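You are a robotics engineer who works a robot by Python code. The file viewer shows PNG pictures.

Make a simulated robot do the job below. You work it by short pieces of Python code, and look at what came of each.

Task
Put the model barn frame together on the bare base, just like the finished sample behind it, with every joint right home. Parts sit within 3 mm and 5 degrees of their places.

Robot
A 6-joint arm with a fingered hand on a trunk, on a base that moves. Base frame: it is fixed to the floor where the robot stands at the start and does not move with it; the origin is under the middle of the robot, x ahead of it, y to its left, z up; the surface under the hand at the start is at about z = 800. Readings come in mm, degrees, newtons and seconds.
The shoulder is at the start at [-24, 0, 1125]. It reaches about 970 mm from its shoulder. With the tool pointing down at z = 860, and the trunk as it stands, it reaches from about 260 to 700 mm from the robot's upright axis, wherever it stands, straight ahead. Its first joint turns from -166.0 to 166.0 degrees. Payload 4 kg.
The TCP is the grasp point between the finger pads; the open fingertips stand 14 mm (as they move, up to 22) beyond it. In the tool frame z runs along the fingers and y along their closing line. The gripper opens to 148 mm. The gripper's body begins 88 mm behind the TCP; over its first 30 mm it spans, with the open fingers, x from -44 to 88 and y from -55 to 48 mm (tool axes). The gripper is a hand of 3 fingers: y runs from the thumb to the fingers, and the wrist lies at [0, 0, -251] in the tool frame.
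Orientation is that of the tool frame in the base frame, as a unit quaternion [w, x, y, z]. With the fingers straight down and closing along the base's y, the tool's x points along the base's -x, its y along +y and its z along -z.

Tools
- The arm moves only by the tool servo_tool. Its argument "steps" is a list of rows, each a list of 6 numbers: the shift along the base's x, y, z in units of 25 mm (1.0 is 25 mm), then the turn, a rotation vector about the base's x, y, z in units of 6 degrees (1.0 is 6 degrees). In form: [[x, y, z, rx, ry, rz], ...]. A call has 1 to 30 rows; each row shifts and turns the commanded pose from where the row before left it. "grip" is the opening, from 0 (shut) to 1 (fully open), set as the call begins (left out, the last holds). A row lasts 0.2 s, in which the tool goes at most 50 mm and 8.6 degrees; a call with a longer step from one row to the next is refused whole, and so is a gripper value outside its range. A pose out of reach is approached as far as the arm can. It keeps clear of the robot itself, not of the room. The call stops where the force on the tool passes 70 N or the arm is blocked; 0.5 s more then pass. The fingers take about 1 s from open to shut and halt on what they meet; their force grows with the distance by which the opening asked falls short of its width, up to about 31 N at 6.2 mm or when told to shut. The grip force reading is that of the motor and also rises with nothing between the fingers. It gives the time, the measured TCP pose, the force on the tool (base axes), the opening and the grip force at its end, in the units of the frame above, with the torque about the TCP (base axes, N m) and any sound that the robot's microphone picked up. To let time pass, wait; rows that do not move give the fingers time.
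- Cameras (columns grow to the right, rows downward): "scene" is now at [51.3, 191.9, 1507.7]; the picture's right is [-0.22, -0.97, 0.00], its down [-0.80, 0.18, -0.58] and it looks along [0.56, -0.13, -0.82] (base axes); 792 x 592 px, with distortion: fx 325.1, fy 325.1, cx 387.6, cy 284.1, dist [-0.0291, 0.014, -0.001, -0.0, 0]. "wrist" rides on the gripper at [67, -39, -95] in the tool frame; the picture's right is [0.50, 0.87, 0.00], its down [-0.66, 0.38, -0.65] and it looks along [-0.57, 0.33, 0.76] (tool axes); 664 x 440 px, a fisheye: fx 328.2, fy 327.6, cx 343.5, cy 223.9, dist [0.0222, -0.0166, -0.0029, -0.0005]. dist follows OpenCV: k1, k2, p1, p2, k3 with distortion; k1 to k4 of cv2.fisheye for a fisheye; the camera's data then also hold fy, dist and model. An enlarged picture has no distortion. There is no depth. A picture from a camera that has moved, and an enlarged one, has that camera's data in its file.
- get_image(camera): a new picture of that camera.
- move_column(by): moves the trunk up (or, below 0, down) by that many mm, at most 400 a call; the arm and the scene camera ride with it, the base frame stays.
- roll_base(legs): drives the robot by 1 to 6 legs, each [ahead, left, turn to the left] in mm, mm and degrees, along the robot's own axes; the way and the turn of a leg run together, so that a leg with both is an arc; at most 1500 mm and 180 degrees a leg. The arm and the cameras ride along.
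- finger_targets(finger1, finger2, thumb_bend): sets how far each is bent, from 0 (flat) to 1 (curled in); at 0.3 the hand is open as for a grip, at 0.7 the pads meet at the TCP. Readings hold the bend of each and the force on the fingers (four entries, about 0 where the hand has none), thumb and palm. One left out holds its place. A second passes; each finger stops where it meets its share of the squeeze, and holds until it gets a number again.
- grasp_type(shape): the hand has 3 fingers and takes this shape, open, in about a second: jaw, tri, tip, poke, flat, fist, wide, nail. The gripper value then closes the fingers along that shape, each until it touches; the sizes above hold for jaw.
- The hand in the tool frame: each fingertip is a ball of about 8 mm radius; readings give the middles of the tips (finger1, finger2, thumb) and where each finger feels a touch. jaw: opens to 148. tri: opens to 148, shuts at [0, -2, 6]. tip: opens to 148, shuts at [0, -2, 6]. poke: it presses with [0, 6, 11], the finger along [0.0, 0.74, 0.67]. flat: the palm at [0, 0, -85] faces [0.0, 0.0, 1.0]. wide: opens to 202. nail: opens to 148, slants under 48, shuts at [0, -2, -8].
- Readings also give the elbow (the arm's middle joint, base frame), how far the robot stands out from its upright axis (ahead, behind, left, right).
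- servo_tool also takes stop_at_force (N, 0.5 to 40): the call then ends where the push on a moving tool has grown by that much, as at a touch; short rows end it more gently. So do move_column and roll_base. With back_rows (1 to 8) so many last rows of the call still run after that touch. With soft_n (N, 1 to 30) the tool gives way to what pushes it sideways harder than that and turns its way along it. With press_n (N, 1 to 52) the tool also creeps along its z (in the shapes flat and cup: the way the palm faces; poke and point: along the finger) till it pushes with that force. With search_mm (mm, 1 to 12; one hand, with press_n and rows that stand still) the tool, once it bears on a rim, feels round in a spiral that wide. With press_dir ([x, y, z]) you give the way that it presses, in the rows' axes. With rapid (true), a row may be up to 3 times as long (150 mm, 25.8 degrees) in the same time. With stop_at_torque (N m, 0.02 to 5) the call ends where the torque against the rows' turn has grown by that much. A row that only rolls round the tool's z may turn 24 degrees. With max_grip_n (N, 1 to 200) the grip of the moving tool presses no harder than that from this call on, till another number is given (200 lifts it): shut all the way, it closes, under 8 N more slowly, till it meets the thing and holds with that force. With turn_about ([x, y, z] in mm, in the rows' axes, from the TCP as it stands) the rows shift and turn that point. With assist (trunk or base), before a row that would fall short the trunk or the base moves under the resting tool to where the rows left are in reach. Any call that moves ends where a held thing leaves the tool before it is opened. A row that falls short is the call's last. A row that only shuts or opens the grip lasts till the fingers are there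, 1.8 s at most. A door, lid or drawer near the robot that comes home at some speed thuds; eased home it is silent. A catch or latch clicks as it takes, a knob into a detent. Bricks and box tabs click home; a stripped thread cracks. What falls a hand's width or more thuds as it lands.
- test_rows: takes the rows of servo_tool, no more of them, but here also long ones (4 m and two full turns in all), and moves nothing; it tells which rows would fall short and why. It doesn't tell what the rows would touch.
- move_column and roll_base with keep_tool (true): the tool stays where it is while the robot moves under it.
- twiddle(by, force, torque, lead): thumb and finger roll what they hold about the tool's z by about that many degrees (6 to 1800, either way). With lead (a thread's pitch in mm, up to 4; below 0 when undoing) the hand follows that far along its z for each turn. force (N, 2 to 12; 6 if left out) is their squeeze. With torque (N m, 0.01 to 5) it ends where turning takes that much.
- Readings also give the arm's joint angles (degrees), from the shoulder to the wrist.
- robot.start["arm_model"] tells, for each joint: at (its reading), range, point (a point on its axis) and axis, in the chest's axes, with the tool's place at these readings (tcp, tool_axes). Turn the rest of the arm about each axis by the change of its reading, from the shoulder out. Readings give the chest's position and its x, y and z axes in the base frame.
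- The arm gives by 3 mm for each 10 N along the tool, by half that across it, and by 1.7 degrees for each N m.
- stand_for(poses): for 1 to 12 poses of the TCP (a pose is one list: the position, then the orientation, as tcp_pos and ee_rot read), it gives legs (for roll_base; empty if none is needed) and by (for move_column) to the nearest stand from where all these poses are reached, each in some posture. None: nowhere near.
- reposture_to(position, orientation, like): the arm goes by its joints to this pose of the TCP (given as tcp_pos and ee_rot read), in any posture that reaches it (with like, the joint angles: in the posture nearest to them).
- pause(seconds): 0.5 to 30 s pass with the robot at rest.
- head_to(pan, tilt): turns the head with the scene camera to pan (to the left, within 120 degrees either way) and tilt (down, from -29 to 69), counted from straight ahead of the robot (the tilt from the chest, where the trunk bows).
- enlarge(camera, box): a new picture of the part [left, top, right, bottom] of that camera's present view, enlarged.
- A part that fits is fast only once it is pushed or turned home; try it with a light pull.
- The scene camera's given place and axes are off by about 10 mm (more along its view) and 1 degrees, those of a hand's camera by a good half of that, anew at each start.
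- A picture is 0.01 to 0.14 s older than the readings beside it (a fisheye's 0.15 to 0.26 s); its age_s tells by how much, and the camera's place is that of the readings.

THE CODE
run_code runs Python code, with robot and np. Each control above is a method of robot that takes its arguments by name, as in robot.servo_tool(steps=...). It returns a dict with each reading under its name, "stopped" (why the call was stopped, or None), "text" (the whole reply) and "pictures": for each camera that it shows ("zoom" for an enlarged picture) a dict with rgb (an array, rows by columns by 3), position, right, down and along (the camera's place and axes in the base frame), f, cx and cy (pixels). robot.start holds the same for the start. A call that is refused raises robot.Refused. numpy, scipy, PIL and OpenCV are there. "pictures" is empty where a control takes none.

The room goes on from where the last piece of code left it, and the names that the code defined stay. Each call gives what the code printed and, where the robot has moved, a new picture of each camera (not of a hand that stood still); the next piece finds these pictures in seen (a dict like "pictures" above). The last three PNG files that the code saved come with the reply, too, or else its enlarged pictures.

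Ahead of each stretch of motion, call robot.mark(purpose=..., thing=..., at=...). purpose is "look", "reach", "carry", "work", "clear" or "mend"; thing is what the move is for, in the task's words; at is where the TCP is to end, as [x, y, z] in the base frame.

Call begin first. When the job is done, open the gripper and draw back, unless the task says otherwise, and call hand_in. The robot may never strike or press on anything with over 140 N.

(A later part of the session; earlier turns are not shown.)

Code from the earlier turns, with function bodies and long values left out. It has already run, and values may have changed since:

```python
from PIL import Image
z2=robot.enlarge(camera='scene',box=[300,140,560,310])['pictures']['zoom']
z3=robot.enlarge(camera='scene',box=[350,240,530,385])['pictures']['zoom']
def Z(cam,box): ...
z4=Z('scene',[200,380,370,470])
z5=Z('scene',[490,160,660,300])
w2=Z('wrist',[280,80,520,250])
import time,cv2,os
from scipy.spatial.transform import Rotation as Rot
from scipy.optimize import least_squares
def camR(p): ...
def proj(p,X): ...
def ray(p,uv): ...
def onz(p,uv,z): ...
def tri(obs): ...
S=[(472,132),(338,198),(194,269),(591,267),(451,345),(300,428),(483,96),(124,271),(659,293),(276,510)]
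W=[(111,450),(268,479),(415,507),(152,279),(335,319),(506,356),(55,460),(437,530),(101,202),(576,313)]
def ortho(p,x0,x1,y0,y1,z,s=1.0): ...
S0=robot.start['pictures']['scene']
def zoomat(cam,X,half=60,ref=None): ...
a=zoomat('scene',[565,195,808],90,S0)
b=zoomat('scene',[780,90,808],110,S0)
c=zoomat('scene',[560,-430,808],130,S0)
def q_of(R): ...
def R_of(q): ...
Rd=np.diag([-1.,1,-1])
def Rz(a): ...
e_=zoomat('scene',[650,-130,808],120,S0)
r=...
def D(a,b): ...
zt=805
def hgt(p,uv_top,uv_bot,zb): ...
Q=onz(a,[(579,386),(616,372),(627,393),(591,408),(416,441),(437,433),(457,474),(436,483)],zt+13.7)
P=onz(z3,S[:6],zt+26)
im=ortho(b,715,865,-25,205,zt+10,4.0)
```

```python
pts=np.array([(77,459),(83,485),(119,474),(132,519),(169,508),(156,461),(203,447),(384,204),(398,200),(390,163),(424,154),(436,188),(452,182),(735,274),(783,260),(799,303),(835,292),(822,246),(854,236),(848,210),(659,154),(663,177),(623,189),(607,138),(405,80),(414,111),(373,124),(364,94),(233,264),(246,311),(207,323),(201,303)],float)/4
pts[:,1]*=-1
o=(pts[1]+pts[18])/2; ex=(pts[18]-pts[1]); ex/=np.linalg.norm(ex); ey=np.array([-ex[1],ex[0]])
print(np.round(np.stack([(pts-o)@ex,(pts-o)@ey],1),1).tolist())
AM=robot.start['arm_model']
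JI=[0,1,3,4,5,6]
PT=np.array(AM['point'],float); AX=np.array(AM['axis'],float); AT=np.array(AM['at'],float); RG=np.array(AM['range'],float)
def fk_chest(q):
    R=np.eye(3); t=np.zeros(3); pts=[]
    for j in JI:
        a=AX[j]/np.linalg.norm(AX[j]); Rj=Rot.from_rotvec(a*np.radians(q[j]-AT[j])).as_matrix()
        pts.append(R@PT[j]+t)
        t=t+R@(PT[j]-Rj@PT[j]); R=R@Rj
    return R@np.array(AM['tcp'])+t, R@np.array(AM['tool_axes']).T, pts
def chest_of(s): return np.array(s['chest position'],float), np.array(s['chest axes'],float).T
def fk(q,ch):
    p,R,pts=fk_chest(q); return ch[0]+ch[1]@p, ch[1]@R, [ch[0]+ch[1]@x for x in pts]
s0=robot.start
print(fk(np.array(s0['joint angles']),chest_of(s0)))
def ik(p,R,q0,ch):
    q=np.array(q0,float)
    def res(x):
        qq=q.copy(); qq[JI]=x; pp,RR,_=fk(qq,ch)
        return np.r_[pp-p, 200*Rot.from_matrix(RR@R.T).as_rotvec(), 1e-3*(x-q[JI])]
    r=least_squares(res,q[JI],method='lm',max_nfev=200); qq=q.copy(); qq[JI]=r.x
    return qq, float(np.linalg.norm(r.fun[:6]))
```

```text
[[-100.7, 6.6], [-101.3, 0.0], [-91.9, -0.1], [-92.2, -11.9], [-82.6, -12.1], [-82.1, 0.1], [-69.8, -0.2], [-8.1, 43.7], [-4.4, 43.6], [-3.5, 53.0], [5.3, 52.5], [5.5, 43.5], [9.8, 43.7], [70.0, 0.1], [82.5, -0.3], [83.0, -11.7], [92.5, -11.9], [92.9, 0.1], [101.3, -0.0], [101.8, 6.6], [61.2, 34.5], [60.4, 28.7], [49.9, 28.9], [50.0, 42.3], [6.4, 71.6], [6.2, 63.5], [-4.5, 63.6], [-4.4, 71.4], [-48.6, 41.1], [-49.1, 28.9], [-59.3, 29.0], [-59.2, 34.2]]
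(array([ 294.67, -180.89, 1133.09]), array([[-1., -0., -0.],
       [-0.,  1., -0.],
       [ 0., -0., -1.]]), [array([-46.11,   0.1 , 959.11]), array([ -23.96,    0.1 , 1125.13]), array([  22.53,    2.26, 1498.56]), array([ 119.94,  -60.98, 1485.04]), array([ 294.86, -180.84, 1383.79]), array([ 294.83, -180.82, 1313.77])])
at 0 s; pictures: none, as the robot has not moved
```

```python
src=r'''
from scipy import ndimage as ndi
DIM=dict(zt=805.,pw=16.6,pL=78.,pt=9.,ps=12.,pl=21.,kL=42.,kg=8.5,kt=9.,ks=12.,tL=203.,tw=18.,th=14.,hh=10.,a=59.,b=87.2,
 pitch=104.,lL=240.,sL=238.,sw=24.,sh=16.,bh=10.,bL=304.,bW=203.,uL=269.,uw=15.3,ut=10.5,un=11.5,ud=3.8,rt=9.,
 r_e=101.3,r_eh=6.6,r_tw=9.6,r_tl=12.,r_f=70.,r_ix=9.,r_iy=43.6,r_sx=4.7,r_sy=52.8,r_nx=5.4,r_ny=63.5,r_top=71.5,r_n0=49.3,r_n1=60.,r_nf=28.9)
def rect(x0,x1,y0,y1): return np.array([(x0,y0),(x1,y0),(x1,y1),(x0,y1)],float)
def prism_edges(P,z0,z1,bottom=True):
    n=len(P); A=np.c_[P,np.full(n,z1)]; B=np.c_[P,np.full(n,z0)]
    E=[np.stack([A,np.roll(A,-1,0)],1),np.stack([A,B],1)]
    if bottom: E.append(np.stack([B,np.roll(B,-1,0)],1))
    return np.concatenate(E)
def rim(cx,cy,h,z):
    A=np.c_[rect(cx-h/2,cx+h/2,cy-h/2,cy+h/2),np.full(4,z)]; return np.stack([A,np.roll(A,-1,0)],1)
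def rafter_half(d):
    top=lambda x: d['r_eh']+(d['r_top']-d['r_eh'])*(d['r_e']-x)/(d['r_e']-d['r_nx'])
    b=d['b']; w=d['r_tw']/2
    return np.array([(d['r_sx'],d['r_sy']),(d['r_sx'],d['r_iy']),(d['r_ix'],d['r_iy']),(d['r_f'],0),(b-w,0),(b-w,-d['r_tl']),(b+w,-d['r_tl']),(b+w,0),(d['r_e'],0),(d['r_e'],d['r_eh']),
      (d['r_n1'],top(d['r_n1'])),(d['r_n1'],d['r_nf']),(d['r_n0'],d['r_nf']),(d['r_n0'],top(d['r_n0'])),(d['r_nx'],d['r_top']),(d['r_nx'],d['r_ny'])])
def model(kind,d):
    """edges (n,2,3), solids [(poly,z0,z1)]; local origin: z=0 mid-thickness (base: table level); post/king: x=0 at lower shoulder, +x to the top"""
    X=[]
    if kind=='post':
        w=d['pw']/2;t=d['pt']/2;L=d['pL']
        S=[(rect(0,L,-w,w),-w,w),(rect(-d['ps'],0,-t,t),-t,t),(rect(L,L+d['pl'],-t,t),-t,t)]
    elif kind=='king':
        w=d['pw']/2;t=d['pt']/2;L=d['kL']
        S=[(rect(0,L,-w,w),-w,w),(rect(-d['ks'],0,-t,t),-t,t),(rect(L,L+d['kg'],-w,w),-d['kt']/2,d['kt']/2)]
    elif kind in('tie','plate'):
        L=d['tL' if kind=='tie' else 'lL']/2; h=d['th']/2
        S=[(rect(-L,L,-d['tw']/2,d['tw']/2),-h,h)]
        X=[rim(x,0,d['hh'],h) for x in ((-d['b'],-d['a'],0,d['a'],d['b']) if kind=='tie' else (-d['pitch'],0,d['pitch']))]
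    elif kind=='base':   # x = across (u), y = along (v)
        z=d['bh']+d['sh']
        S=[(rect(-d['bW']/2,d['bW']/2,-d['bL']/2,d['bL']/2),0,d['bh'])]+[(rect(s*d['a']-d['sw']/2,s*d['a']+d['sw']/2,-d['sL']/2,d['sL']/2),d['bh'],z) for s in(-1,1)]
        X=[rim(s*d['a'],k*d['pitch'],d['hh'],z) for s in(-1,1) for k in(-1,0,1)]
    elif kind=='purlin': # notches on the -y side
        L=d['uL']/2;w=d['uw']/2;n=d['un']/2;P=[(-L,-w)]
        for k in(-1,0,1):
            c=k*d['pitch']; P+=[(c-n,-w),(c-n,-w+d['ud']),(c+n,-w+d['ud']),(c+n,-w)]
        P+=[(L,-w),(L,w),(-L,w)]; S=[(np.array(P),-d['ut']/2,d['ut']/2)]
    elif kind=='rafter': # y up, y=0 on the tie
        H=rafter_half(d); S=[(np.r_[H,H[::-1]*[-1,1]],-d['rt']/2,d['rt']/2)]
    return np.concatenate([prism_edges(*s) for s in S]+X),S
HALF=dict(post='pw',king='pw',tie='th',plate='th',purlin='ut',rafter='rt')
def inpoly(P,x,y):
    c=np.zeros(x.shape,bool); Q=np.roll(P,-1,0)
    for (x0,y0),(x1,y1) in zip(P,Q):
        if y0!=y1: c^=((y0>y)!=(y1>y))&(x<(x1-x0)*(y-y0)/(y1-y0)+x0)
    return c
def blocked(S,O,X):
    """O camera (3,), X (n,3) in the solid's frame"""
    V=O-X; Ln=np.linalg.norm(V,axis=1); V=V/Ln[:,None]; X=X+V*0.45; out=np.zeros(len(X),bool)
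    with np.errstate(all='ignore'):
        for P,z0,z1 in S:
            for z in(z0,z1):
                t=(z-X[:,2])/V[:,2]; out|=(t>0)&(t<Ln)&inpoly(P,X[:,0]+t*V[:,0],X[:,1]+t*V[:,1])
            for A,B in zip(P,np.roll(P,-1,0)):
                e=B-A; den=V[:,0]*e[1]-V[:,1]*e[0]; rx=A[0]-X[:,0]; ry=A[1]-X[:,1]
                t=(rx*e[1]-ry*e[0])/den; s=(rx*V[:,1]-ry*V[:,0])/den; z=X[:,2]+t*V[:,2]
                out|=(t>0)&(t<Ln)&(s>=0)&(s<=1)&(z>=z0)&(z<=z1)
    return out
def capsule_block(caps,O,X):
    out=np.zeros(len(X),bool); V=X-O; Ln=np.linalg.norm(V,axis=1); V=V/Ln[:,None]
    for A,B,r in caps:
        for s in np.linspace(0,1,max(2,int(np.linalg.norm(B-A)/4))):
            C=A+(B-A)*s-O; t=np.clip(V@C,0,Ln); out|=np.linalg.norm(V*t[:,None]-C,axis=1)<r
    return out
def rv(v): return Rot.from_rotvec(np.radians(v)).as_matrix()
CAL=dict(scene=np.zeros(6),wrist=np.zeros(6))
def fixcam(p,dl):
    R=camR(p); q=dict(p); q['position']=p['position']+dl[:3]@R; R2=(R.T@rv(dl[3:])).T
    q['right'],q['down'],q['along']=R2; return q
def cal(p): return fixcam(p,CAL[p['cam']])
OBJ={}
def flat_pose(kind,x,y,yaw,d=None):
    d=d or DIM; return Rz(yaw),np.array([x,y,d['zt']+(0 if kind=='base' else d[HALF[kind]]/2)])
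def opose(o,d=None):
    return flat_pose(o['kind'],*o['xyw'],d) if 'xyw' in o else (o['R'],o['t'])
def samples(p,o,others=(),step_px=7,caps=(),pose=None):
    E,S=model(o['kind'],DIM); R,t=pose or opose(o); Ew=E@R.T+t; H,W=p['rgb'].shape[:2]
    a=proj(p,Ew[:,0]); b=proj(p,Ew[:,1]); idx=[];ts=[]
    for i in range(len(E)):
        L=np.linalg.norm(E[i,1]-E[i,0]); lp=np.linalg.norm(a[i]-b[i])
        if L<2.5 or not np.isfinite(lp) or lp<5: continue
        n=int(np.clip(lp/step_px,1,max(4,min(40,L/2.5)))); m=min(.35,1.3/L)
        for s in (np.linspace(m,1-m,n) if n>1 else [.5]): idx.append(i); ts.append(s)
    idx=np.array(idx,int); ts=np.array(ts); Xl=E[idx,0]+(E[idx,1]-E[idx,0])*ts[:,None]; X=Xl@R.T+t
    uv=proj(p,X); ok=(uv[:,0]>4)&(uv[:,0]<W-5)&(uv[:,1]>4)&(uv[:,1]<H-5)&((X-p['position'])@p['along']>5)
    ok&=~blocked(S,(p['position']-t)@R,Xl)
    for q in others:
        if q is o: continue
        R2,t2=opose(q); ok&=~blocked(model(q['kind'],DIM)[1],(p['position']-t2)@R2,(X-t2)@R2)
    if len(caps): ok&=~capsule_block(caps,p['position'],X)
    dX=Ew[idx,1]-Ew[idx,0]; dX/=np.linalg.norm(dX,axis=1,keepdims=True)
    tg=proj(p,X+.3*dX)-uv; tg/=np.maximum(1e-9,np.linalg.norm(tg,axis=1,keepdims=True))
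    e=X-p['position']; dist=np.linalg.norm(e,axis=1); nn=np.cross(e/dist[:,None],dX); nn/=np.maximum(1e-9,np.linalg.norm(nn,axis=1,keepdims=True))
    nrm=np.c_[-tg[:,1],tg[:,0]]; sc=np.abs(((proj(p,X+.3*nn)-uv)*nrm).sum(1))/.3
    return idx[ok],ts[ok],uv[ok],nrm[ok],sc[ok]
def search(p,uv,nrm,sc,rng_mm,thr=2.0):
    if 'lab' not in p: 
        p['lab']=cv2.GaussianBlur(cv2.cvtColor(np.ascontiguousarray(p['rgb']).astype(np.float32)/255,cv2.COLOR_RGB2Lab),(0,0),0.9)*np.array([1,1.5,1.5],np.float32)
    rp=np.maximum(2.5,rng_mm*sc); N=int(min(90,np.ceil(rp.max())))+2; s=np.arange(-N,N+1,.5); tg=np.c_[nrm[:,1],-nrm[:,0]]; acc=0
    for k in(-2,0,2):
        q=(uv[:,None]+s[None,:,None]*nrm[:,None]+k*tg[:,None]).astype(np.float32)
        acc=acc+cv2.remap(p['lab'],q[...,0],q[...,1],cv2.INTER_LINEAR,borderMode=cv2.BORDER_REPLICATE)/3
    g=np.zeros(acc.shape[:2]); g[:,3:-3]=np.linalg.norm(acc[:,6:]-acc[:,:-6],axis=2)/3
    pk=np.zeros_like(g,bool); pk[:,1:-1]=(g[:,1:-1]>=g[:,:-2])&(g[:,1:-1]>g[:,2:])
    w=np.sqrt(g)*pk*np.exp(-.5*(s[None]/(0.7*rp[:,None]))**2)*(np.abs(s)[None]<=rp[:,None])
    j=np.clip(w.argmax(1),1,len(s)-2); i=np.arange(len(j)); ok=(w[i,j]>0)&(g[i,j]>thr*0.5)
    den=g[i,j-1]-2*g[i,j]+g[i,j+1]; off=s[j]+.5*np.clip(.5*(g[i,j-1]-g[i,j+1])/np.where(den==0,-1,den),-1,1)
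    return uv+off[:,None]*nrm,ok,g[i,j]
def overlay(p,objs,others=None,caps=(),name=None,col=(0,255,255)):
    im=np.ascontiguousarray(p['rgb']).copy(); pc=cal(p)
    for o in objs:
        _,_,uv,_,_=samples(pc,o,others if others is not None else objs,step_px=4,caps=caps)
        for u in uv: cv2.circle(im,(int(round(u[0]*8)),int(round(u[1]*8))),8,col,-1,cv2.LINE_AA,3)
    if name: Image.fromarray(im).save(name)
    return im
def sheet(ims,name,h=400,cols=3):
    rows=[]; ims=[cv2.resize(i,(int(i.shape[1]*h/i.shape[0]),h),interpolation=cv2.INTER_AREA) for i in ims]
    for k in range(0,len(ims),cols): rows.append(np.concatenate(ims[k:k+cols],1))
    W=max(r.shape[1] for r in rows); Image.fromarray(np.concatenate([np.pad(r,((0,0),(0,W-r.shape[1]),(0,0))) for r in rows])).save(name)
def bundle(views,free_dims=(),free_cal=(),free_obj=(),rngs=(3,2,1.2,.8),view_sig=None,others=(),cal_sig=None,verbose=True):
    """views: list of (picture,[objects]); picture has cam, vid and perhaps caps. Objects with xyw are flat, else 6 dof."""
    vids=sorted({p['vid'] for p,_ in views}) if view_sig else []
    VD={v:np.zeros(6) for v in vids}; D0=dict(DIM)
    for rng in rngs:
        M=[]
        for p,objs in views:
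            pc=fixcam(cal(p),VD.get(p['vid'],np.zeros(6)))
            for o in objs:
                idx,ts,uv,n,sc=samples(pc,o,others,caps=p.get('caps',()))
                if len(idx)<3: continue
                m,ok,g=search(p,uv,n,sc,rng); sig=np.hypot(.2,.7/sc)*np.sqrt(max(1,ok.sum()/40))
                if ok.sum()>2: M.append((p,o,idx[ok],ts[ok],m[ok],n[ok],sc[ok],sig[ok]))
        def unpack(x):
            k=0; d=dict(DIM)
            for n_ in free_dims: d[n_]+=x[k]; k+=1
            C=dict(CAL)
            for c in free_cal: C[c]=CAL[c]+x[k:k+6]; k+=6
            V={}
            for v in vids: V[v]=VD[v]+x[k:k+6]; k+=6
            O={}
            for o in free_obj:
                if 'xyw' in o: O[id(o)]=dict(o,xyw=np.array(o['xyw'])+x[k:k+3]); k+=3
                else:
                    Rn=rv(x[k+3:k+6])@o['R']; c=np.array(o.get('c',[0,0,0]),float)
                    O[id(o)]=dict(o,t=o['t']+x[k:k+3]+o['R']@c-Rn@c,R=Rn); k+=6
            return d,C,V,O
        nx=len(free_dims)+6*len(free_cal)+6*len(vids)+sum(3 if 'xyw' in o else 6 for o in free_obj)
        def res(x,raw=False):
            d,C,V,O=unpack(x); Es={}; Ps={}; r=[]; rr=[]
            for p,o,idx,ts,m,n,sc,sig in M:
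                o=O.get(id(o),o)
                if o['kind'] not in Es: Es[o['kind']]=model(o['kind'],d)[0]
                if id(p) not in Ps: Ps[id(p)]=fixcam(fixcam(p,C[p['cam']]),V[p['vid']]) if vids else fixcam(p,C[p['cam']])
                E=Es[o['kind']]; R,t=opose(o,d); X=(E[idx,0]+(E[idx,1]-E[idx,0])*ts[:,None])@R.T+t
                e=((proj(Ps[id(p)],X)-m)*n).sum(1)/sc; rr.append(e); c=max(.3,rng/3)
                r.append(np.sign(e)*c*np.sqrt(np.log1p((e/c)**2))/sig)
            if raw: return rr
            r.append(np.array([(d[n_]-D0[n_])/(15 if n_=='zt' else 2) for n_ in free_dims]))
            for c in free_cal: r.append(C[c]/((cal_sig or {}).get(c,np.array([7,7,10,.8,.8,.8]) if c=='scene' else np.array([4,4,5,.5,.5,.5]))))
            for v in vids: r.append(V[v]/np.repeat(view_sig,3))
            for o in free_obj:
                q=O[id(o)]
                if 'prior' in o and 'xyw' not in o:
                    R0,t0,st,sr=o['prior']; c=np.array(o.get('c',[0,0,0]),float)
                    r.append(((q['t']+q['R']@c)-(t0+R0@c))/st); r.append(np.degrees(Rot.from_matrix(q['R']@R0.T).as_rotvec())/sr)
            r.append(x*1e-2)
            return np.concatenate(r)
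        sol=least_squares(res,np.zeros(nx),method='lm',diff_step=None,max_nfev=12*(nx+1))
        rr=res(sol.x,True); d,C,V,O=unpack(sol.x); DIM.update(d); CAL.update(C); VD.update(V)
        for o in free_obj: o.update(O[id(o)])
    if verbose: print('fit:',[(p['cam'][0]+str(p['vid']),o.get('name'),len(e),round(float(np.median(np.abs(e))),2)) for (p,o,*_),e in zip(M,rr)])
    try: sd=np.sqrt(np.diag(np.linalg.inv(sol.jac.T@sol.jac)))
    except Exception: sd=None
    return dict(VD=VD,sd=sd,rr=rr)
VID=[0]
def shot(cam):
    p=robot.get_image(camera=cam)['pictures'][cam]; VID[0]+=1; p['cam']=cam; p['vid']=VID[0]; return p
def zoom_pts(ref,X,pad=12):
    pc=cal(ref); X=np.atleast_2d(X); X=X[(X-pc['position'])@pc['along']>5]
    if len(X)==0: return None
    uv=proj(pc,X); H,W=ref['rgb'].shape[:2]; m=pad*ref['f']/np.linalg.norm(X.mean(0)-pc['position'])
    b=[max(0,int(uv[:,0].min()-m)),max(0,int(uv[:,1].min()-m)),min(W,int(uv[:,0].max()+m)+1),min(H,int(uv[:,1].max()+m)+1)]
    if b[2]-b[0]<12 or b[3]-b[1]<12: return None
    z=robot.enlarge(camera=ref['cam'],box=b)['pictures']['zoom']; z['cam']=ref['cam']; z['vid']=ref['vid']; z['caps']=ref.get('caps',()); return z
def zoom_obj(ref,o,pad=12):
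    R,t=opose(o); return zoom_pts(ref,model(o['kind'],DIM)[0].reshape(-1,3)@R.T+t,pad)
'''
open('libv.py','w').write(src); exec(src)
def mk(name,kind,x,y,yaw): OBJ[name]=dict(name=name,kind=kind,xyw=np.array([x,y,yaw],float))
def from2(name,kind,p,uv0,uv1,z,mid=False):
    A,B=onz(p,[uv0,uv1],z); yaw=np.degrees(np.arctan2(*(B-A)[1::-1])); c=(A+B)/2 if mid else A; mk(name,kind,c[0],c[1],yaw)
mk('base','base',424.2,-23.5,17)
zp=805+16.6
from2('pA','post',z4,(268,192),(109,326),zp); from2('tA','tie',z4,(331,398),(706,185),819,True)
from2('pB','post',a,(602,245),(508,69),zp); from2('k1','king',a,(223,129),(270,226),zp); from2('k2','king',a,(580,390),(448,442),zp)
from2('pC','post',b,(363,404),(543,319),zp)
from2('pD','post',z5,(185,516),(65,466),zp); from2('pE','post',z5,(111,172),(207,213),zp); from2('pF','post',z5,(240,150),(198,90),zp)
from2('k3','king',z5,(53,381),(100,352),zp)
from2('l1','plate',z2,(296,309),(471,236),819,True); from2('l2','plate',z2,(401,229),(559,164),819,True)
from2('tB','tie',z2,(411,137),(533,90),819,True); from2('tC','tie',z2,(516,151),(635,102),819,True)
from2('u1','purlin',e_,(150,450),(695,218),815.5,True); from2('u2','purlin',e_,(104,371),(595,108),815.5,True)
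for k in('u1','u2'): OBJ[k]['xyw'][2]+=180
from2('r1','rafter',b,(166,394),(632,204),814,True)
from2('r2','rafter',c,(181,388),(542,230),814,True)
A,B=onz(c,[(493,566),(531,337)],814); print(A,B)
ss=shot('scene'); V0=[]
for k,o in OBJ.items(): V0.append((zoom_obj(ss,o),[o]))
t0=time.time()
for v in V0: bundle([v],free_obj=v[1],rngs=(4,2.5,1.5))
print(time.time()-t0); print({k:o['xyw'] for k,o in OBJ.items()})
sheet([overlay(p,o) for p,o in V0[:9]],'o1.png',h=330); sheet([overlay(p,o) for p,o in V0[9:]],'o2.png',h=330,cols=4)
```

```text
[ 411.19 -394.84  814.  ] [ 518.04 -478.94  814.  ]
fit: [('s1', 'base', 447, 0.49)]
fit: [('s1', 'pA', 175, 0.18)]
fit: [('s1', 'tA', 217, 0.84)]
fit: [('s1', 'pB', 181, 0.29)]
fit: [('s1', 'k1', 130, 0.29)]
fit: [('s1', 'k2', 135, 0.38)]
fit: [('s1', 'pC', 178, 0.25)]
fit: [('s1', 'pD', 160, 0.21)]
fit: [('s1', 'pE', 163, 0.25)]
fit: [('s1', 'pF', 172, 0.19)]
fit: [('s1', 'k3', 136, 0.29)]
fit: [('s1', 'l1', 170, 0.34)]
fit: [('s1', 'l2', 177, 0.34)]
fit: [('s1', 'tB', 169, 0.64)]
fit: [('s1', 'tC', 174, 0.56)]
fit: [('s1', 'u1', 166, 0.09)]
fit: [('s1', 'u2', 164, 0.07)]
fit: [('s1', 'r1', 380, 0.13)]
fit: [('s1', 'r2', 392, 0.23)]
4.41301155090332
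{'base': array([423.42, -24.14,  16.85]), 'pA': array([290.52, 414.75, 122.35]), 'tA': array([224.67, 306.23, -73.02]), 'pB': array([558.91, 131.63,  12.15]), 'k1': array([ 631.27,  240.85, -166.45]), 'k2': array([507.84, 148.04, 103.28]), 'pC': array([715.59, 115.51, -69.74]), 'pD': array([ 446.39, -269.6 ,   45.42]), 'pE': array([ 759.39, -363.69, -141.43]), 'pF': array([ 756.41, -470.23,   -5.48]), 'k3': array([ 569.67, -234.07,  -69.66]), 'l1': array([741.46, -90.52, -72.66]), 'l2': array([ 831.51, -225.34,  -72.62]), 'tB': array([ 971.32, -263.94,  -72.37]), 'tC': array([ 921.51, -371.58,  -72.44]), 'u1': array([ 625.61, -138.95,  105.41]), 'u2': array([ 684.15, -127.38,  112.04]), 'r1': array([776.09,  87.33, -72.08]), 'r2': array([ 553.46, -419.96,  -76.58])}
at 0 s; pictures: o1.png, o2.png
```

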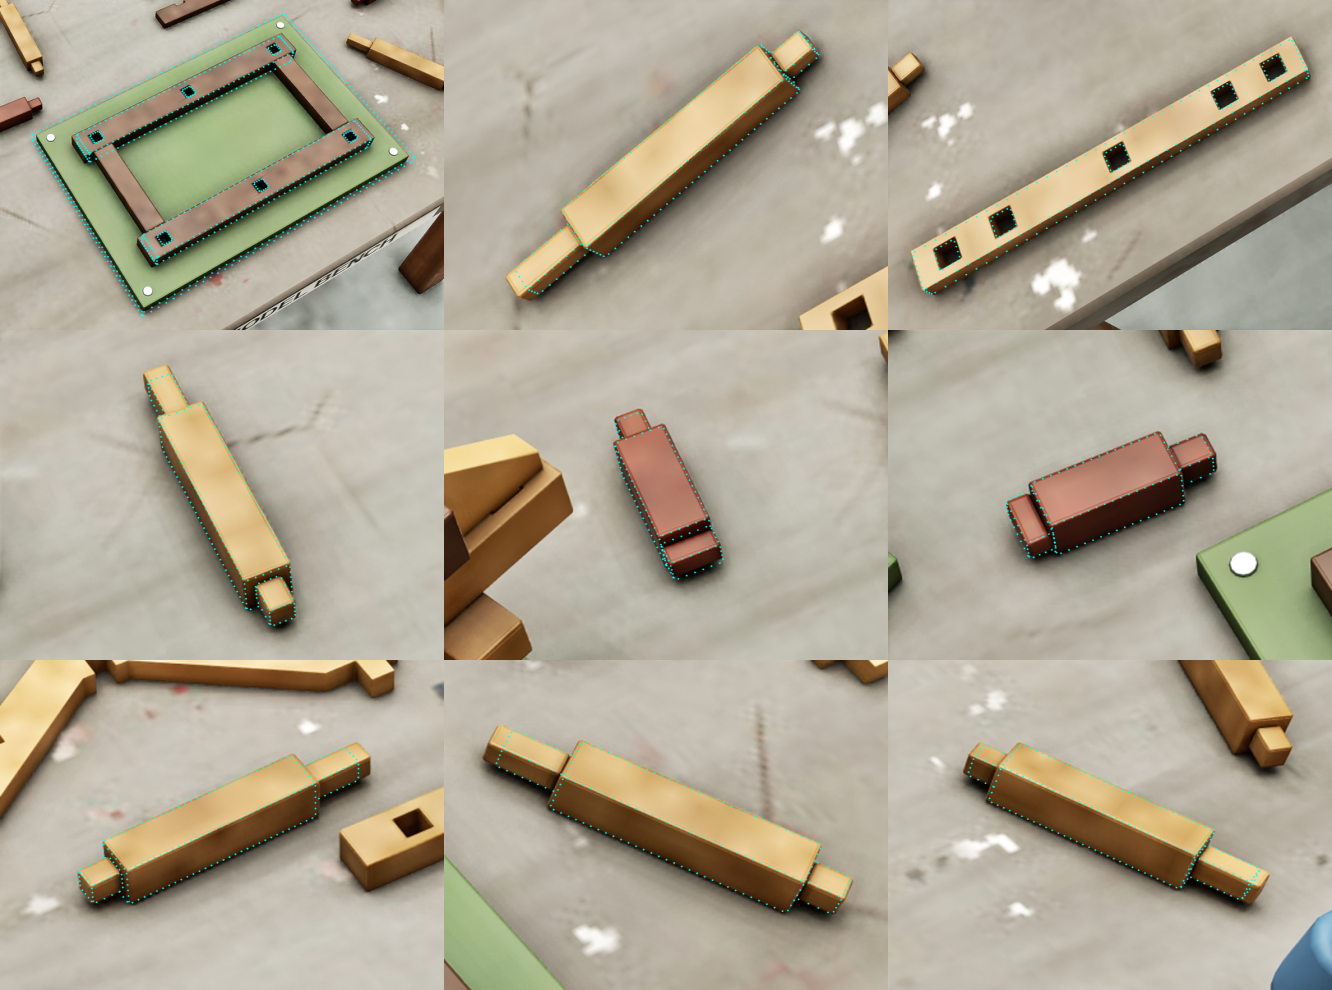

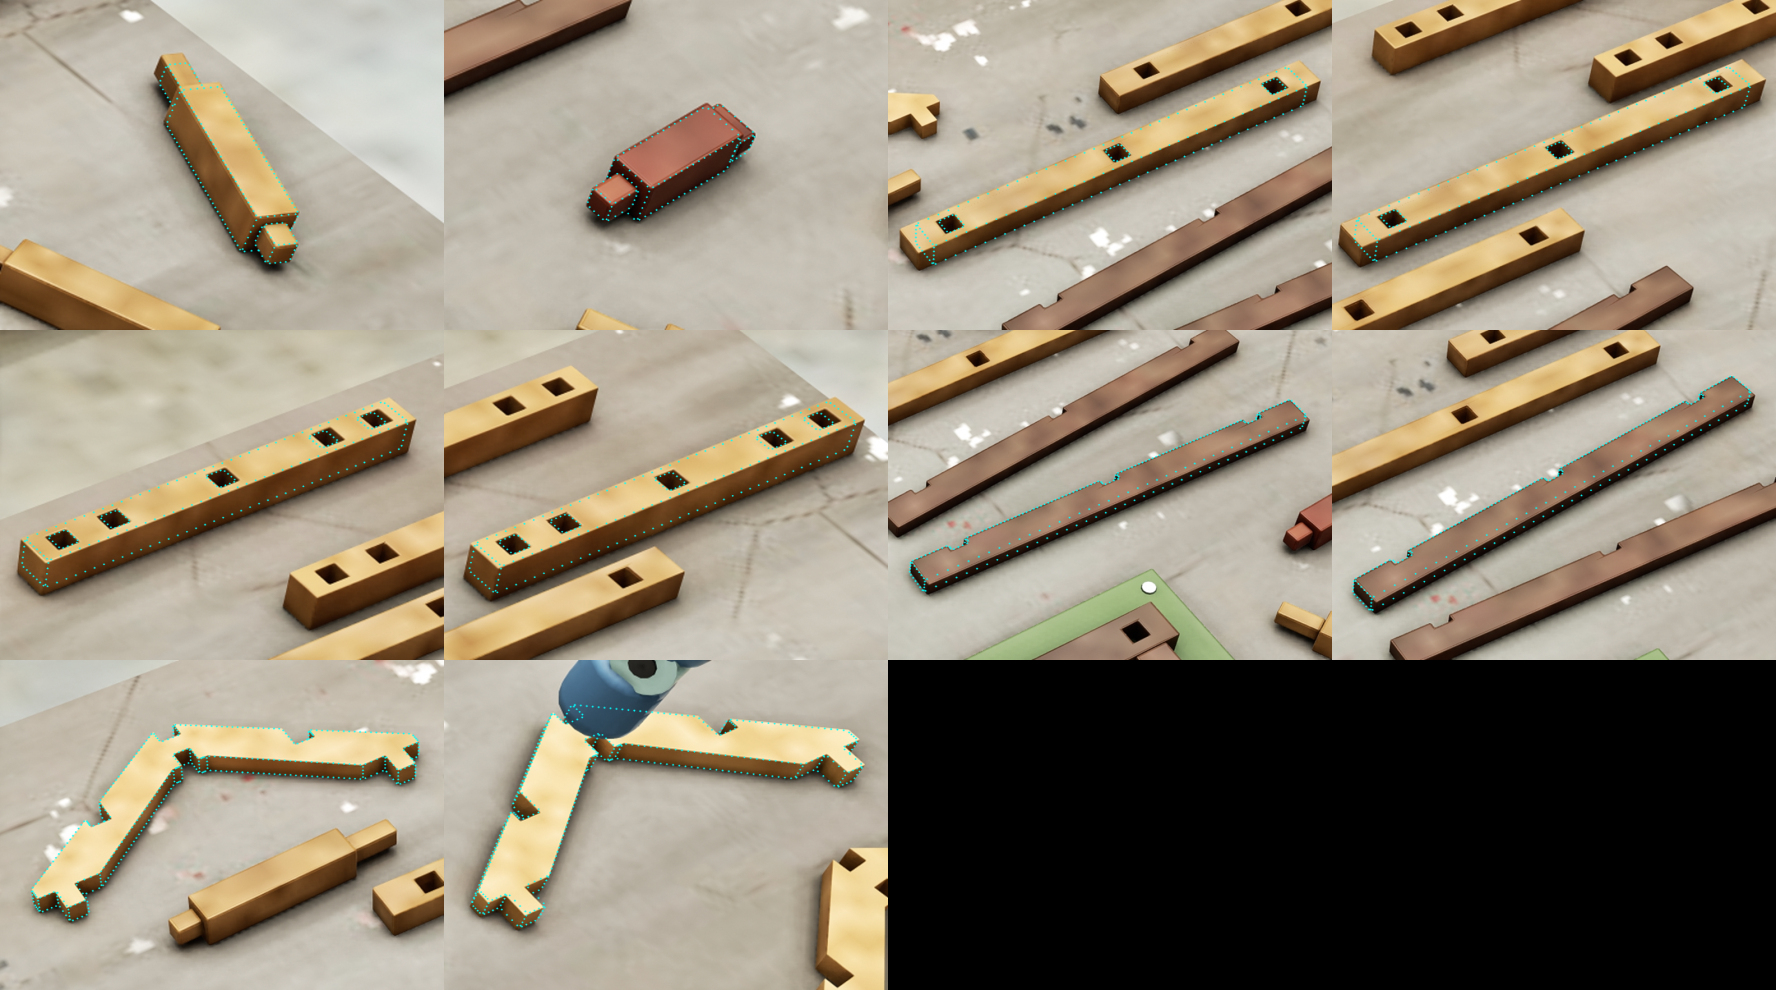

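```python
src=open('libv.py').read()
src=src.replace("L=d['tL' if kind=='tie' else 'lL']/2; h=d['th']/2\n        S=[(rect(-L,L,-d['tw']/2,d['tw']/2),-h,h)]","c=kind[0].replace('p','l'); L=d[c+'L']/2; h=d[c+'h']/2\n        S=[(rect(-L,L,-d[c+'w']/2,d[c+'w']/2),-h,h)]").replace("plate='th'","plate='lh'")
open('libv.py','w').write(src)
_O=OBJ; exec(src); OBJ=_O; VID[0]=10
DIM.update(pl=25.,th=17.5,tw=18.,lh=15.,lw=18.,lL=252.,bL=298.,bW=198.,sL=242.,ks=13.,ps=13.)
for k in('tB','tC'): OBJ[k]['xyw'][:2]-=[4,-2]
dims1=['pw','pL','pt','ps','pl','kL','kg','kt','ks','tL','tw','th','hh','a','b','pitch','lL','lw','lh','sL','sw','sh','bh','bL','bW','uL','uw','ut','un','ud','rt']
Vs=[v for v in V0 if v[1][0]['name']!='r2']
t0=time.time()
r=bundle(Vs,free_dims=dims1,free_cal=['scene'],free_obj=[v[1][0] for v in Vs],rngs=(3,2,1.2),cal_sig={'scene':np.array([.1,.1,.1,1,1,1])})
print(time.time()-t0,CAL,{k:round(v,2) for k,v in DIM.items()})
sheet([overlay(p,o) for p,o in [V0[i] for i in (0,1,2,5,11,13)]],'o1.png',h=400)
```

```text
fit: [('s1', 'base', 574, 0.08), ('s1', 'pA', 187, 0.06), ('s1', 'tA', 219, 0.05), ('s1', 'pB', 190, 0.12), ('s1', 'k1', 133, 0.15), ('s1', 'k2', 139, 0.1), ('s1', 'pC', 191, 0.1), ('s1', 'pD', 175, 0.1), ('s1', 'pE', 197, 0.12), ('s1', 'pF', 191, 0.08), ('s1', 'k3', 140, 0.07), ('s1', 'l1', 201, 0.05), ('s1', 'l2', 204, 0.06), ('s1', 'tB', 237, 0.08), ('s1', 'tC', 239, 0.06), ('s1', 'u1', 168, 0.03), ('s1', 'u2', 172, 0.02), ('s1', 'r1', 376, 0.16)]
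39.27138590812683 {'scene': array([ 0.  , -0.01, -0.02, -0.38, -0.39,  0.28]), 'wrist': array([0., 0., 0., 0., 0., 0.])} {'zt': 805.0, 'pw': np.float64(17.03), 'pL': np.float64(78.33), 'pt': np.float64(8.96), 'ps': np.float64(12.6), 'pl': np.float64(24.54), 'kL': np.float64(42.8), 'kg': np.float64(7.78), 'kt': np.float64(6.84), 'ks': np.float64(12.62), 'tL': np.float64(203.9), 'tw': np.float64(19.43), 'th': np.float64(16.86), 'hh': np.float64(10.8), 'a': np.float64(59.07), 'b': np.float64(86.64), 'pitch': np.float64(103.31), 'lL': np.float64(254.81), 'sL': np.float64(244.77), 'sw': np.float64(25.16), 'sh': np.float64(15.56), 'bh': np.float64(11.17), 'bL': np.float64(294.68), 'bW': np.float64(196.72), 'uL': np.float64(265.36), 'uw': np.float64(13.32), 'ut': np.float64(8.99), 'un': np.float64(11.08), 'ud': np.float64(3.89), 'rt': np.float64(9.06), 'r_e': 101.3, 'r_eh': 6.6, 'r_tw': 9.6, 'r_tl': 12.0, 'r_f': 70.0, 'r_ix': 9.0, 'r_iy': 43.6, 'r_sx': 4.7, 'r_sy': 52.8, 'r_nx': 5.4, 'r_ny': 63.5, 'r_top': 71.5, 'r_n0': 49.3, 'r_n1': 60.0, 'r_nf': 28.9, 'lh': np.float64(13.45), 'lw': np.float64(19.63)}
at 0 s; pictures: o1.png
```

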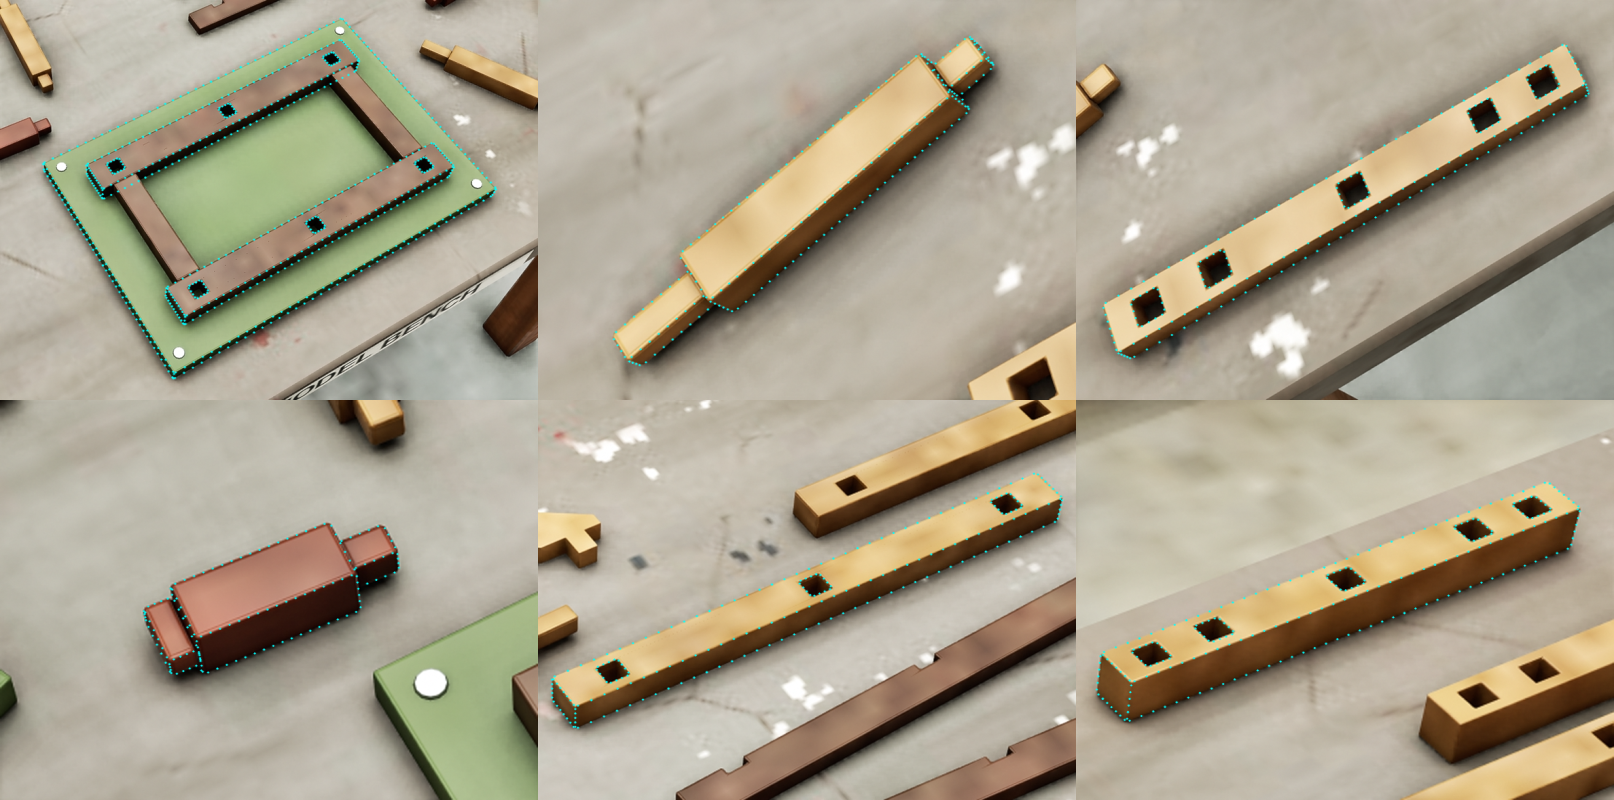

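```python
def holes():
    R,t=opose(OBJ['base']); z=DIM['bh']+DIM['sh']
    return {n+m:R@np.array([s*DIM['a'],k*DIM['pitch'],z])+t for n,s in(('F',1),('N',-1)) for m,k in(('R',-1),('M',0),('L',1))}
Hh=holes(); print(Hh)
X=np.array([Hh[k] for k in('FR','FM','FL','NR','NM','NL')])
w2['cam']='wrist'
r=least_squares(lambda x:np.r_[(proj(fixcam(w2,x),X)-np.array(W[:6])).ravel()/.5,x/np.array([10,10,10,.5,.5,.5])],np.zeros(6)); print(r.x,r.fun[:12])
CAL['wrist']=r.x
def tipcaps(s):
    R=R_of(s['ee_rot']); t=np.array(s['tcp_pos']); caps=[]
    for T in np.array(s['fingertips'],float):
        e=np.array([T[0],T[1],0]); r=np.linalg.norm(e); e/=max(r,1e-6); B=e*35+[0,0,-88]; K=e*(32+.5*r)+[0,0,-36]
        caps+=[(R@T+t,R@K+t,12.),(R@K+t,R@B+t,13.)]
    caps.append((R@np.array([0,0,-125.])+t,R@np.array([0,0,-250.])+t,48.))
    return caps
ws=shot('wrist'); ws['caps']=tipcaps(robot.start)
VW0=[(zoom_obj(ws,OBJ[k]),[OBJ[k]]) for k in('base','pD','k3','u1','u2','k2','pB','k1','l1')]
r=bundle(VW0,free_cal=['wrist'],rngs=(3,2,1.2),cal_sig={'wrist':np.array([30,30,30,3,3,3])}); print(CAL)
sheet([overlay(p,o,caps=p['caps']) for p,o in VW0[:4]],'o1.png',h=400,cols=4)
```

```text
{'FR': array([504.75, -97.18, 831.73]), 'FM': array([474.92,   1.73, 831.73]), 'FL': array([445.08, 100.64, 831.73]), 'NR': array([ 391.65, -131.29,  831.73]), 'NM': array([361.82, -32.38, 831.73]), 'NL': array([331.98,  66.53, 831.73])}
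[ 3.13 -3.75  4.73 -0.6  -0.1  -0.07] [ 0.1   0.5  -0.3   0.6   0.94 -0.71  0.1  -0.8   0.15 -0.26 -0.88  0.75]
fit: [('w11', 'base', 518, 0.17), ('w11', 'pD', 185, 0.07), ('w11', 'k3', 140, 0.08), ('w11', 'u1', 106, 0.05), ('w11', 'u2', 115, 0.12), ('w11', 'k2', 139, 0.08), ('w11', 'pB', 188, 0.08), ('w11', 'k1', 122, 0.08), ('w11', 'l1', 163, 0.1)]
{'scene': array([ 0.  , -0.01, -0.02, -0.38, -0.39,  0.28]), 'wrist': array([ 6.22, -4.82,  3.84, -0.71, -0.44, -0.19])}
at 0 s; pictures: o1.png
```

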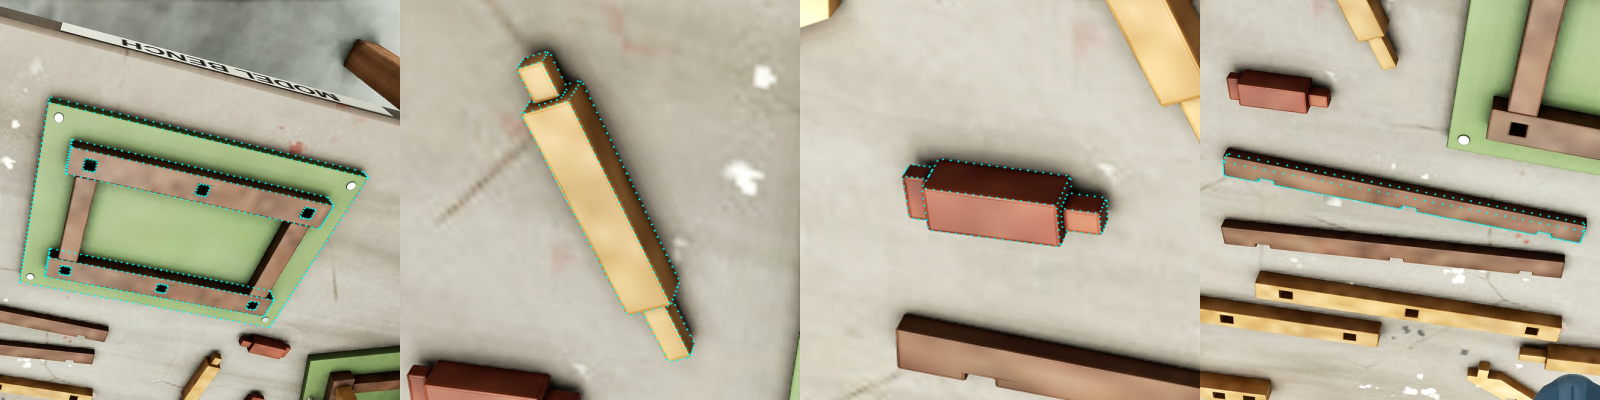

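```python
srcm=r'''
from scipy.spatial.transform import Slerp
ST=[robot.start]
def cur(): s=ST[0]; return np.array(s['tcp_pos'],float),R_of(s['ee_rot'])
def keep(r,show=True):
    ST[0]=r
    if show: print('t',r['time_s'],'tcp',r['tcp_pos'],'F',r['force'],'T',r['wrist_torque'],'w',r['grip_width'],'ff',r['finger_force'],'q',r['joint angles'],'STOP:'+str(r['stopped']) if r['stopped'] else '')
    return r
def ang(Ra,Rb): return float(np.degrees(Rot.from_matrix(Rb@Ra.T).magnitude()))
def dense(wps,start=None,blend=40.):
    """poses along the polyline start->wps with rounded corners"""
    Wp=[start or cur()]+[(np.array(p,float),R) for p,R in wps]; P=[];Q=[]
    for (p0,R0),(p1,R1) in zip(Wp,Wp[1:]):
        n=max(2,int(max(np.linalg.norm(p1-p0),ang(R0,R1)*5.8)/1.0)); s=np.arange(n)/n
        P.append(p0+(p1-p0)*s[:,None]); Q.append(Slerp([0,1],Rot.from_matrix([R0,R1]))(s).as_quat())
    P=np.concatenate(P+[Wp[-1][0][None]]); Q=np.concatenate(Q+[Rot.from_matrix(Wp[-1][1]).as_quat()[None]])
    for i in range(1,len(Q)):
        if Q[i]@Q[i-1]<0: Q[i]*=-1
    if len(wps)>1 and blend>0:
        A=np.c_[P,Q]; B=A.copy(); n=len(A)
        for i in range(n):
            h=int(min(blend,i,n-1-i)); B[i]=A[i-h:i+h+1].mean(0)
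        P,Q=B[:,:3],B[:,3:]/np.linalg.norm(B[:,3:],axis=1,keepdims=True)
    return P,Rot.from_quat(Q)
def sample(wps,v=45.,w=7.8,start=None,blend=40.,ease=True):
    P,Q=dense(wps,start,blend)
    ds=np.maximum(np.linalg.norm(np.diff(P,axis=0),axis=1)/v,np.degrees((Q[1:]*Q[:-1].inv()).magnitude())/w); s=np.r_[0,np.cumsum(ds+1e-9)]; T=s[-1]
    if ease and T>2.2:
        n=int(np.ceil(T+1.8-1e-6)); wt=np.ones(n); wt[0]=.45; wt[-1]=.3; wt[-2]=min(wt[-2],.65); wt[1]=min(wt[1],.8)
    else: wt=np.ones(max(1,int(np.ceil(T-1e-6))))
    u=np.r_[0,np.cumsum(wt)]/wt.sum()*T; u[-1]=T
    return np.stack([np.interp(u,s,P[:,k]) for k in range(3)],1),Slerp(s,Q)(np.clip(u,0,T))
def rows_of(P,Q): return np.c_[np.diff(P,axis=0)/25,np.degrees((Q[1:]*Q[:-1].inv()).as_rotvec())/6].tolist()
def track(P,Q,q0=None,ch=None):
    q=np.array(ST[0]['joint angles'] if q0 is None else q0,float); ch=ch or chest_of(ST[0]); out=[];er=0
    for p,R in zip(P,Q.as_matrix()):
        q,e=ik(p,R,q,ch); out.append(q); er=max(er,e)
    out=np.array(out); mg=np.minimum(out-RG[:,0],RG[:,1]-out)[:,JI].min(0)
    return out,dict(err=round(er,1),margin=mg.round(0).tolist(),maxstep=round(float(np.abs(np.diff(out,axis=0)).max()),0),n=len(P)-1,end=out[-1].round(0).tolist())
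def go(wps,grip=None,v=45.,w=7.8,blend=40.,ease=True,check=True,still=0,show=True,**kw):
    P,Q=sample(wps,v,w,None,blend,ease)
    if check:
        _,inf=track(P,Q)
        if inf['err']>3 or min(inf['margin'])<0 or inf['maxstep']>40: raise Exception('path not good: %s'%inf)
    rows=rows_of(P,Q)+[[0.]*6]*still; k=int(np.ceil(len(rows)/30)); m=int(np.ceil(len(rows)/k))
    if grip is not None: kw['grip']=float(grip)
    for i in range(0,len(rows),m):
        r=keep(robot.servo_tool(steps=rows[i:i+m],**kw),show)
        if r['stopped']: break
    p,R=cur()
    if show: print('   left',(np.array(wps[-1][0])-p).round(2),np.degrees(Rot.from_matrix(wps[-1][1]@R.T).as_rotvec()).round(2))
    return r
def rel(d,rot=(0,0,0),n=1,still=0,show=True,**kw):
    return keep(robot.servo_tool(steps=[list(np.array(d,float)/25/n)+list(np.array(rot,float)/6/n)]*n+[[0.]*6]*still,**kw),show)
def mark(purpose,thing,at): robot.mark(purpose=purpose,thing=thing,at=[float(round(x,1)) for x in at])
ZZ=np.array([0,0,1.])
def frame(x,z):
    z=np.array(z,float); z/=np.linalg.norm(z); x=np.array(x,float); x=x-z*(x@z); x/=np.linalg.norm(x); return np.c_[x,np.cross(z,x),z]
def UV():
    R,t=opose(OBJ['base']); return R[:,0],R[:,1],t
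def wshot():
    p=shot('wrist'); p['caps']=tipcaps(ST[0]); p['st']=ST[0]; return p
def sshot():
    p=shot('scene'); p['caps']=tipcaps(ST[0]); p['st']=ST[0]; return p
def views(ref,names,pad=12):
    out=[]
    for k in names:
        z=zoom_obj(ref,OBJ[k],pad)
        if z is not None: out.append((z,[OBJ[k]]))
    return out
'''
open('libm.py','w').write(srcm); exec(srcm)
def post_grasp(o,along,tilt,yoff=-5.1,h=11.5,ztip=10.7):
    R,t=opose(o); d=R[:,0]; a=np.radians(tilt); Rt=frame(d*np.cos(a)-ZZ*np.sin(a),-ZZ*np.cos(a)-d*np.sin(a))
    C=t+d*along; C[2]=DIM['zt']+h
    return C-Rt@np.array([0,yoff,ztip]),Rt
pg,Rg=post_grasp(OBJ['pA'],55,10); print(pg)
U,V,Bc=UV()
P,Q=sample([(pg+[0,0,130],Rg)]); qs,inf=track(P,Q); print(inf)
a_=np.radians(10); Ri=frame(ZZ,V*np.cos(a_)-ZZ*np.sin(a_))
for hk in('NL','FL','NM','FM'):
    P2,Q2=sample([(pg+[0,0,130],Rg),(Hh[hk]+[0,0,130],Ri),(Hh[hk]+[0,0,55],Ri)],start=(pg,Rg)); q2,inf=track(P2,Q2,qs[-1]); print(hk,inf)
for k in('pB','pD'):
    pg2,Rg2=post_grasp(OBJ[k],55,10)
    P2,Q2=sample([(Hh['NL']+[0,0,150],Ri),(pg2+[0,0,100],Rg2),(pg2,Rg2)],start=(Hh['NL']+[0,0,55],Ri)); q3,inf=track(P2,Q2,q2[-1]); print(k,inf)
```

```text
[261.85 472.71 827.04]
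{'err': 0.0, 'margin': [100.0, 70.0, 14.0, 146.0, 51.0, 47.0], 'maxstep': 15.0, 'n': 17, 'end': [-64.0, 38.0, 0.0, 86.0, -18.0, 60.0, 42.0]}
NL {'err': 0.0, 'margin': [101.0, 62.0, 20.0, 106.0, 24.0, 90.0], 'maxstep': 21.0, 'n': 18, 'end': [21.0, 56.0, 0.0, 105.0, 52.0, 89.0, -82.0]}
FL {'err': 0.0, 'margin': [101.0, 56.0, 32.0, 105.0, 18.0, 105.0], 'maxstep': 19.0, 'n': 18, 'end': [14.0, 62.0, 0.0, 83.0, 59.0, 96.0, -67.0]}
NM {'err': 0.0, 'margin': [101.0, 57.0, 21.0, 112.0, 14.0, 95.0], 'maxstep': 22.0, 'n': 18, 'end': [29.0, 61.0, 0.0, 90.0, 45.0, 99.0, -77.0]}
FM {'err': 0.0, 'margin': [101.0, 49.0, 32.0, 110.0, 8.0, 109.0], 'maxstep': 20.0, 'n': 18, 'end': [22.0, 69.0, 0.0, 66.0, 54.0, 106.0, -61.0]}
pB {'err': 0.0, 'margin': [143.0, 52.0, 34.0, 103.0, 23.0, 81.0], 'maxstep': 16.0, 'n': 21, 'end': [-13.0, 66.0, 0.0, 44.0, -2.0, 73.0, 91.0]}
pD {'err': 0.0, 'margin': [136.0, 62.0, 36.0, 112.0, 23.0, 90.0], 'maxstep': 11.0, 'n': 19, 'end': [19.0, 46.0, 0.0, 87.0, -9.0, 44.0, 32.0]}
at 0 s; pictures: none, as the robot has not moved
```

```python
p0,R0=cur(); pre=pg+[0,0,110]
Rm=Slerp([0,1],Rot.from_matrix([R0,Rg]))(.55).as_matrix(); pm=p0+(pre-p0)*.55+[25,0,0]
mark('reach','post',pg)
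r=go([(pm,Rm)],grip=0.30)
print(r['text'])
w_1=wshot(); s_1=sshot()
print(s_1['position'],s_1['along'])
VW1=views(w_1,['base','tA','pD','k2','pB','k1','k3','u1','pA']); VS1=views(s_1,['base','tA','pA','k2','pB'])
sheet([overlay(p,o,caps=p['caps']) for p,o in VW1[:6]+VS1[:2]],'o1.png',h=330,cols=4)
```

```text
t 2.7 tcp [303.1, 177.4, 1024.2] F [-0.3, 1.3, 0.3] T [-0.01, 0.01, -0.02] w 43.4 ff 0.0 q [-34.0, 2.3, 0.0, 125.9, -13.7, 45.3, -14.7] 
   left [-2.28  1.14  1.38] [-0.09 -0.12  0.22]
time_s: 2.7
tcp_pos: [303.1, 177.4, 1024.2]
ee_rot: [0.042, 0.275, 0.96, -0.024]
force: [-0.3, 1.3, 0.3]
wrist_torque: [-0.01, 0.01, -0.02]
grip_width: 43.4
finger_force: 0.0
shape: jaw
bend: [0.58, 0.58, 0.58]
finger forces: [0.1, 0.0, 0.0, 0.1, 0.0, 0.0]
fingertips: [[25.4, 15.0, 5.3], [-26.1, 15.0, 6.1], [0.3, -30.1, 6.5]]
joint angles: [-34.0, 2.3, 0.0, 125.9, -13.7, 45.3, -14.7]
elbow: [67.6, 31.0, 1488.2]
joints allow a turn about the tool's z of: [180.0, -150.0]
trunk travel left (down, up): [-275.0, 42.0]
robot x, y, heading: [1.5, -1.4, 0.1]
stands out: [370.0, 278.0, 348.0, 260.0]
chest position: [-53.6, 0.1, 1129.1]
chest axes: [[0.9912, 0.0, -0.1322], [0.0, 1.0, 0.0], [0.1322, 0.0, 0.9912]]
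head pan, tilt: [-12.9, 54.7]
[  51.3  191.9 1507.7] [ 0.56 -0.13 -0.82]
at 3 s; pictures: scene, wrist, o1.png
```

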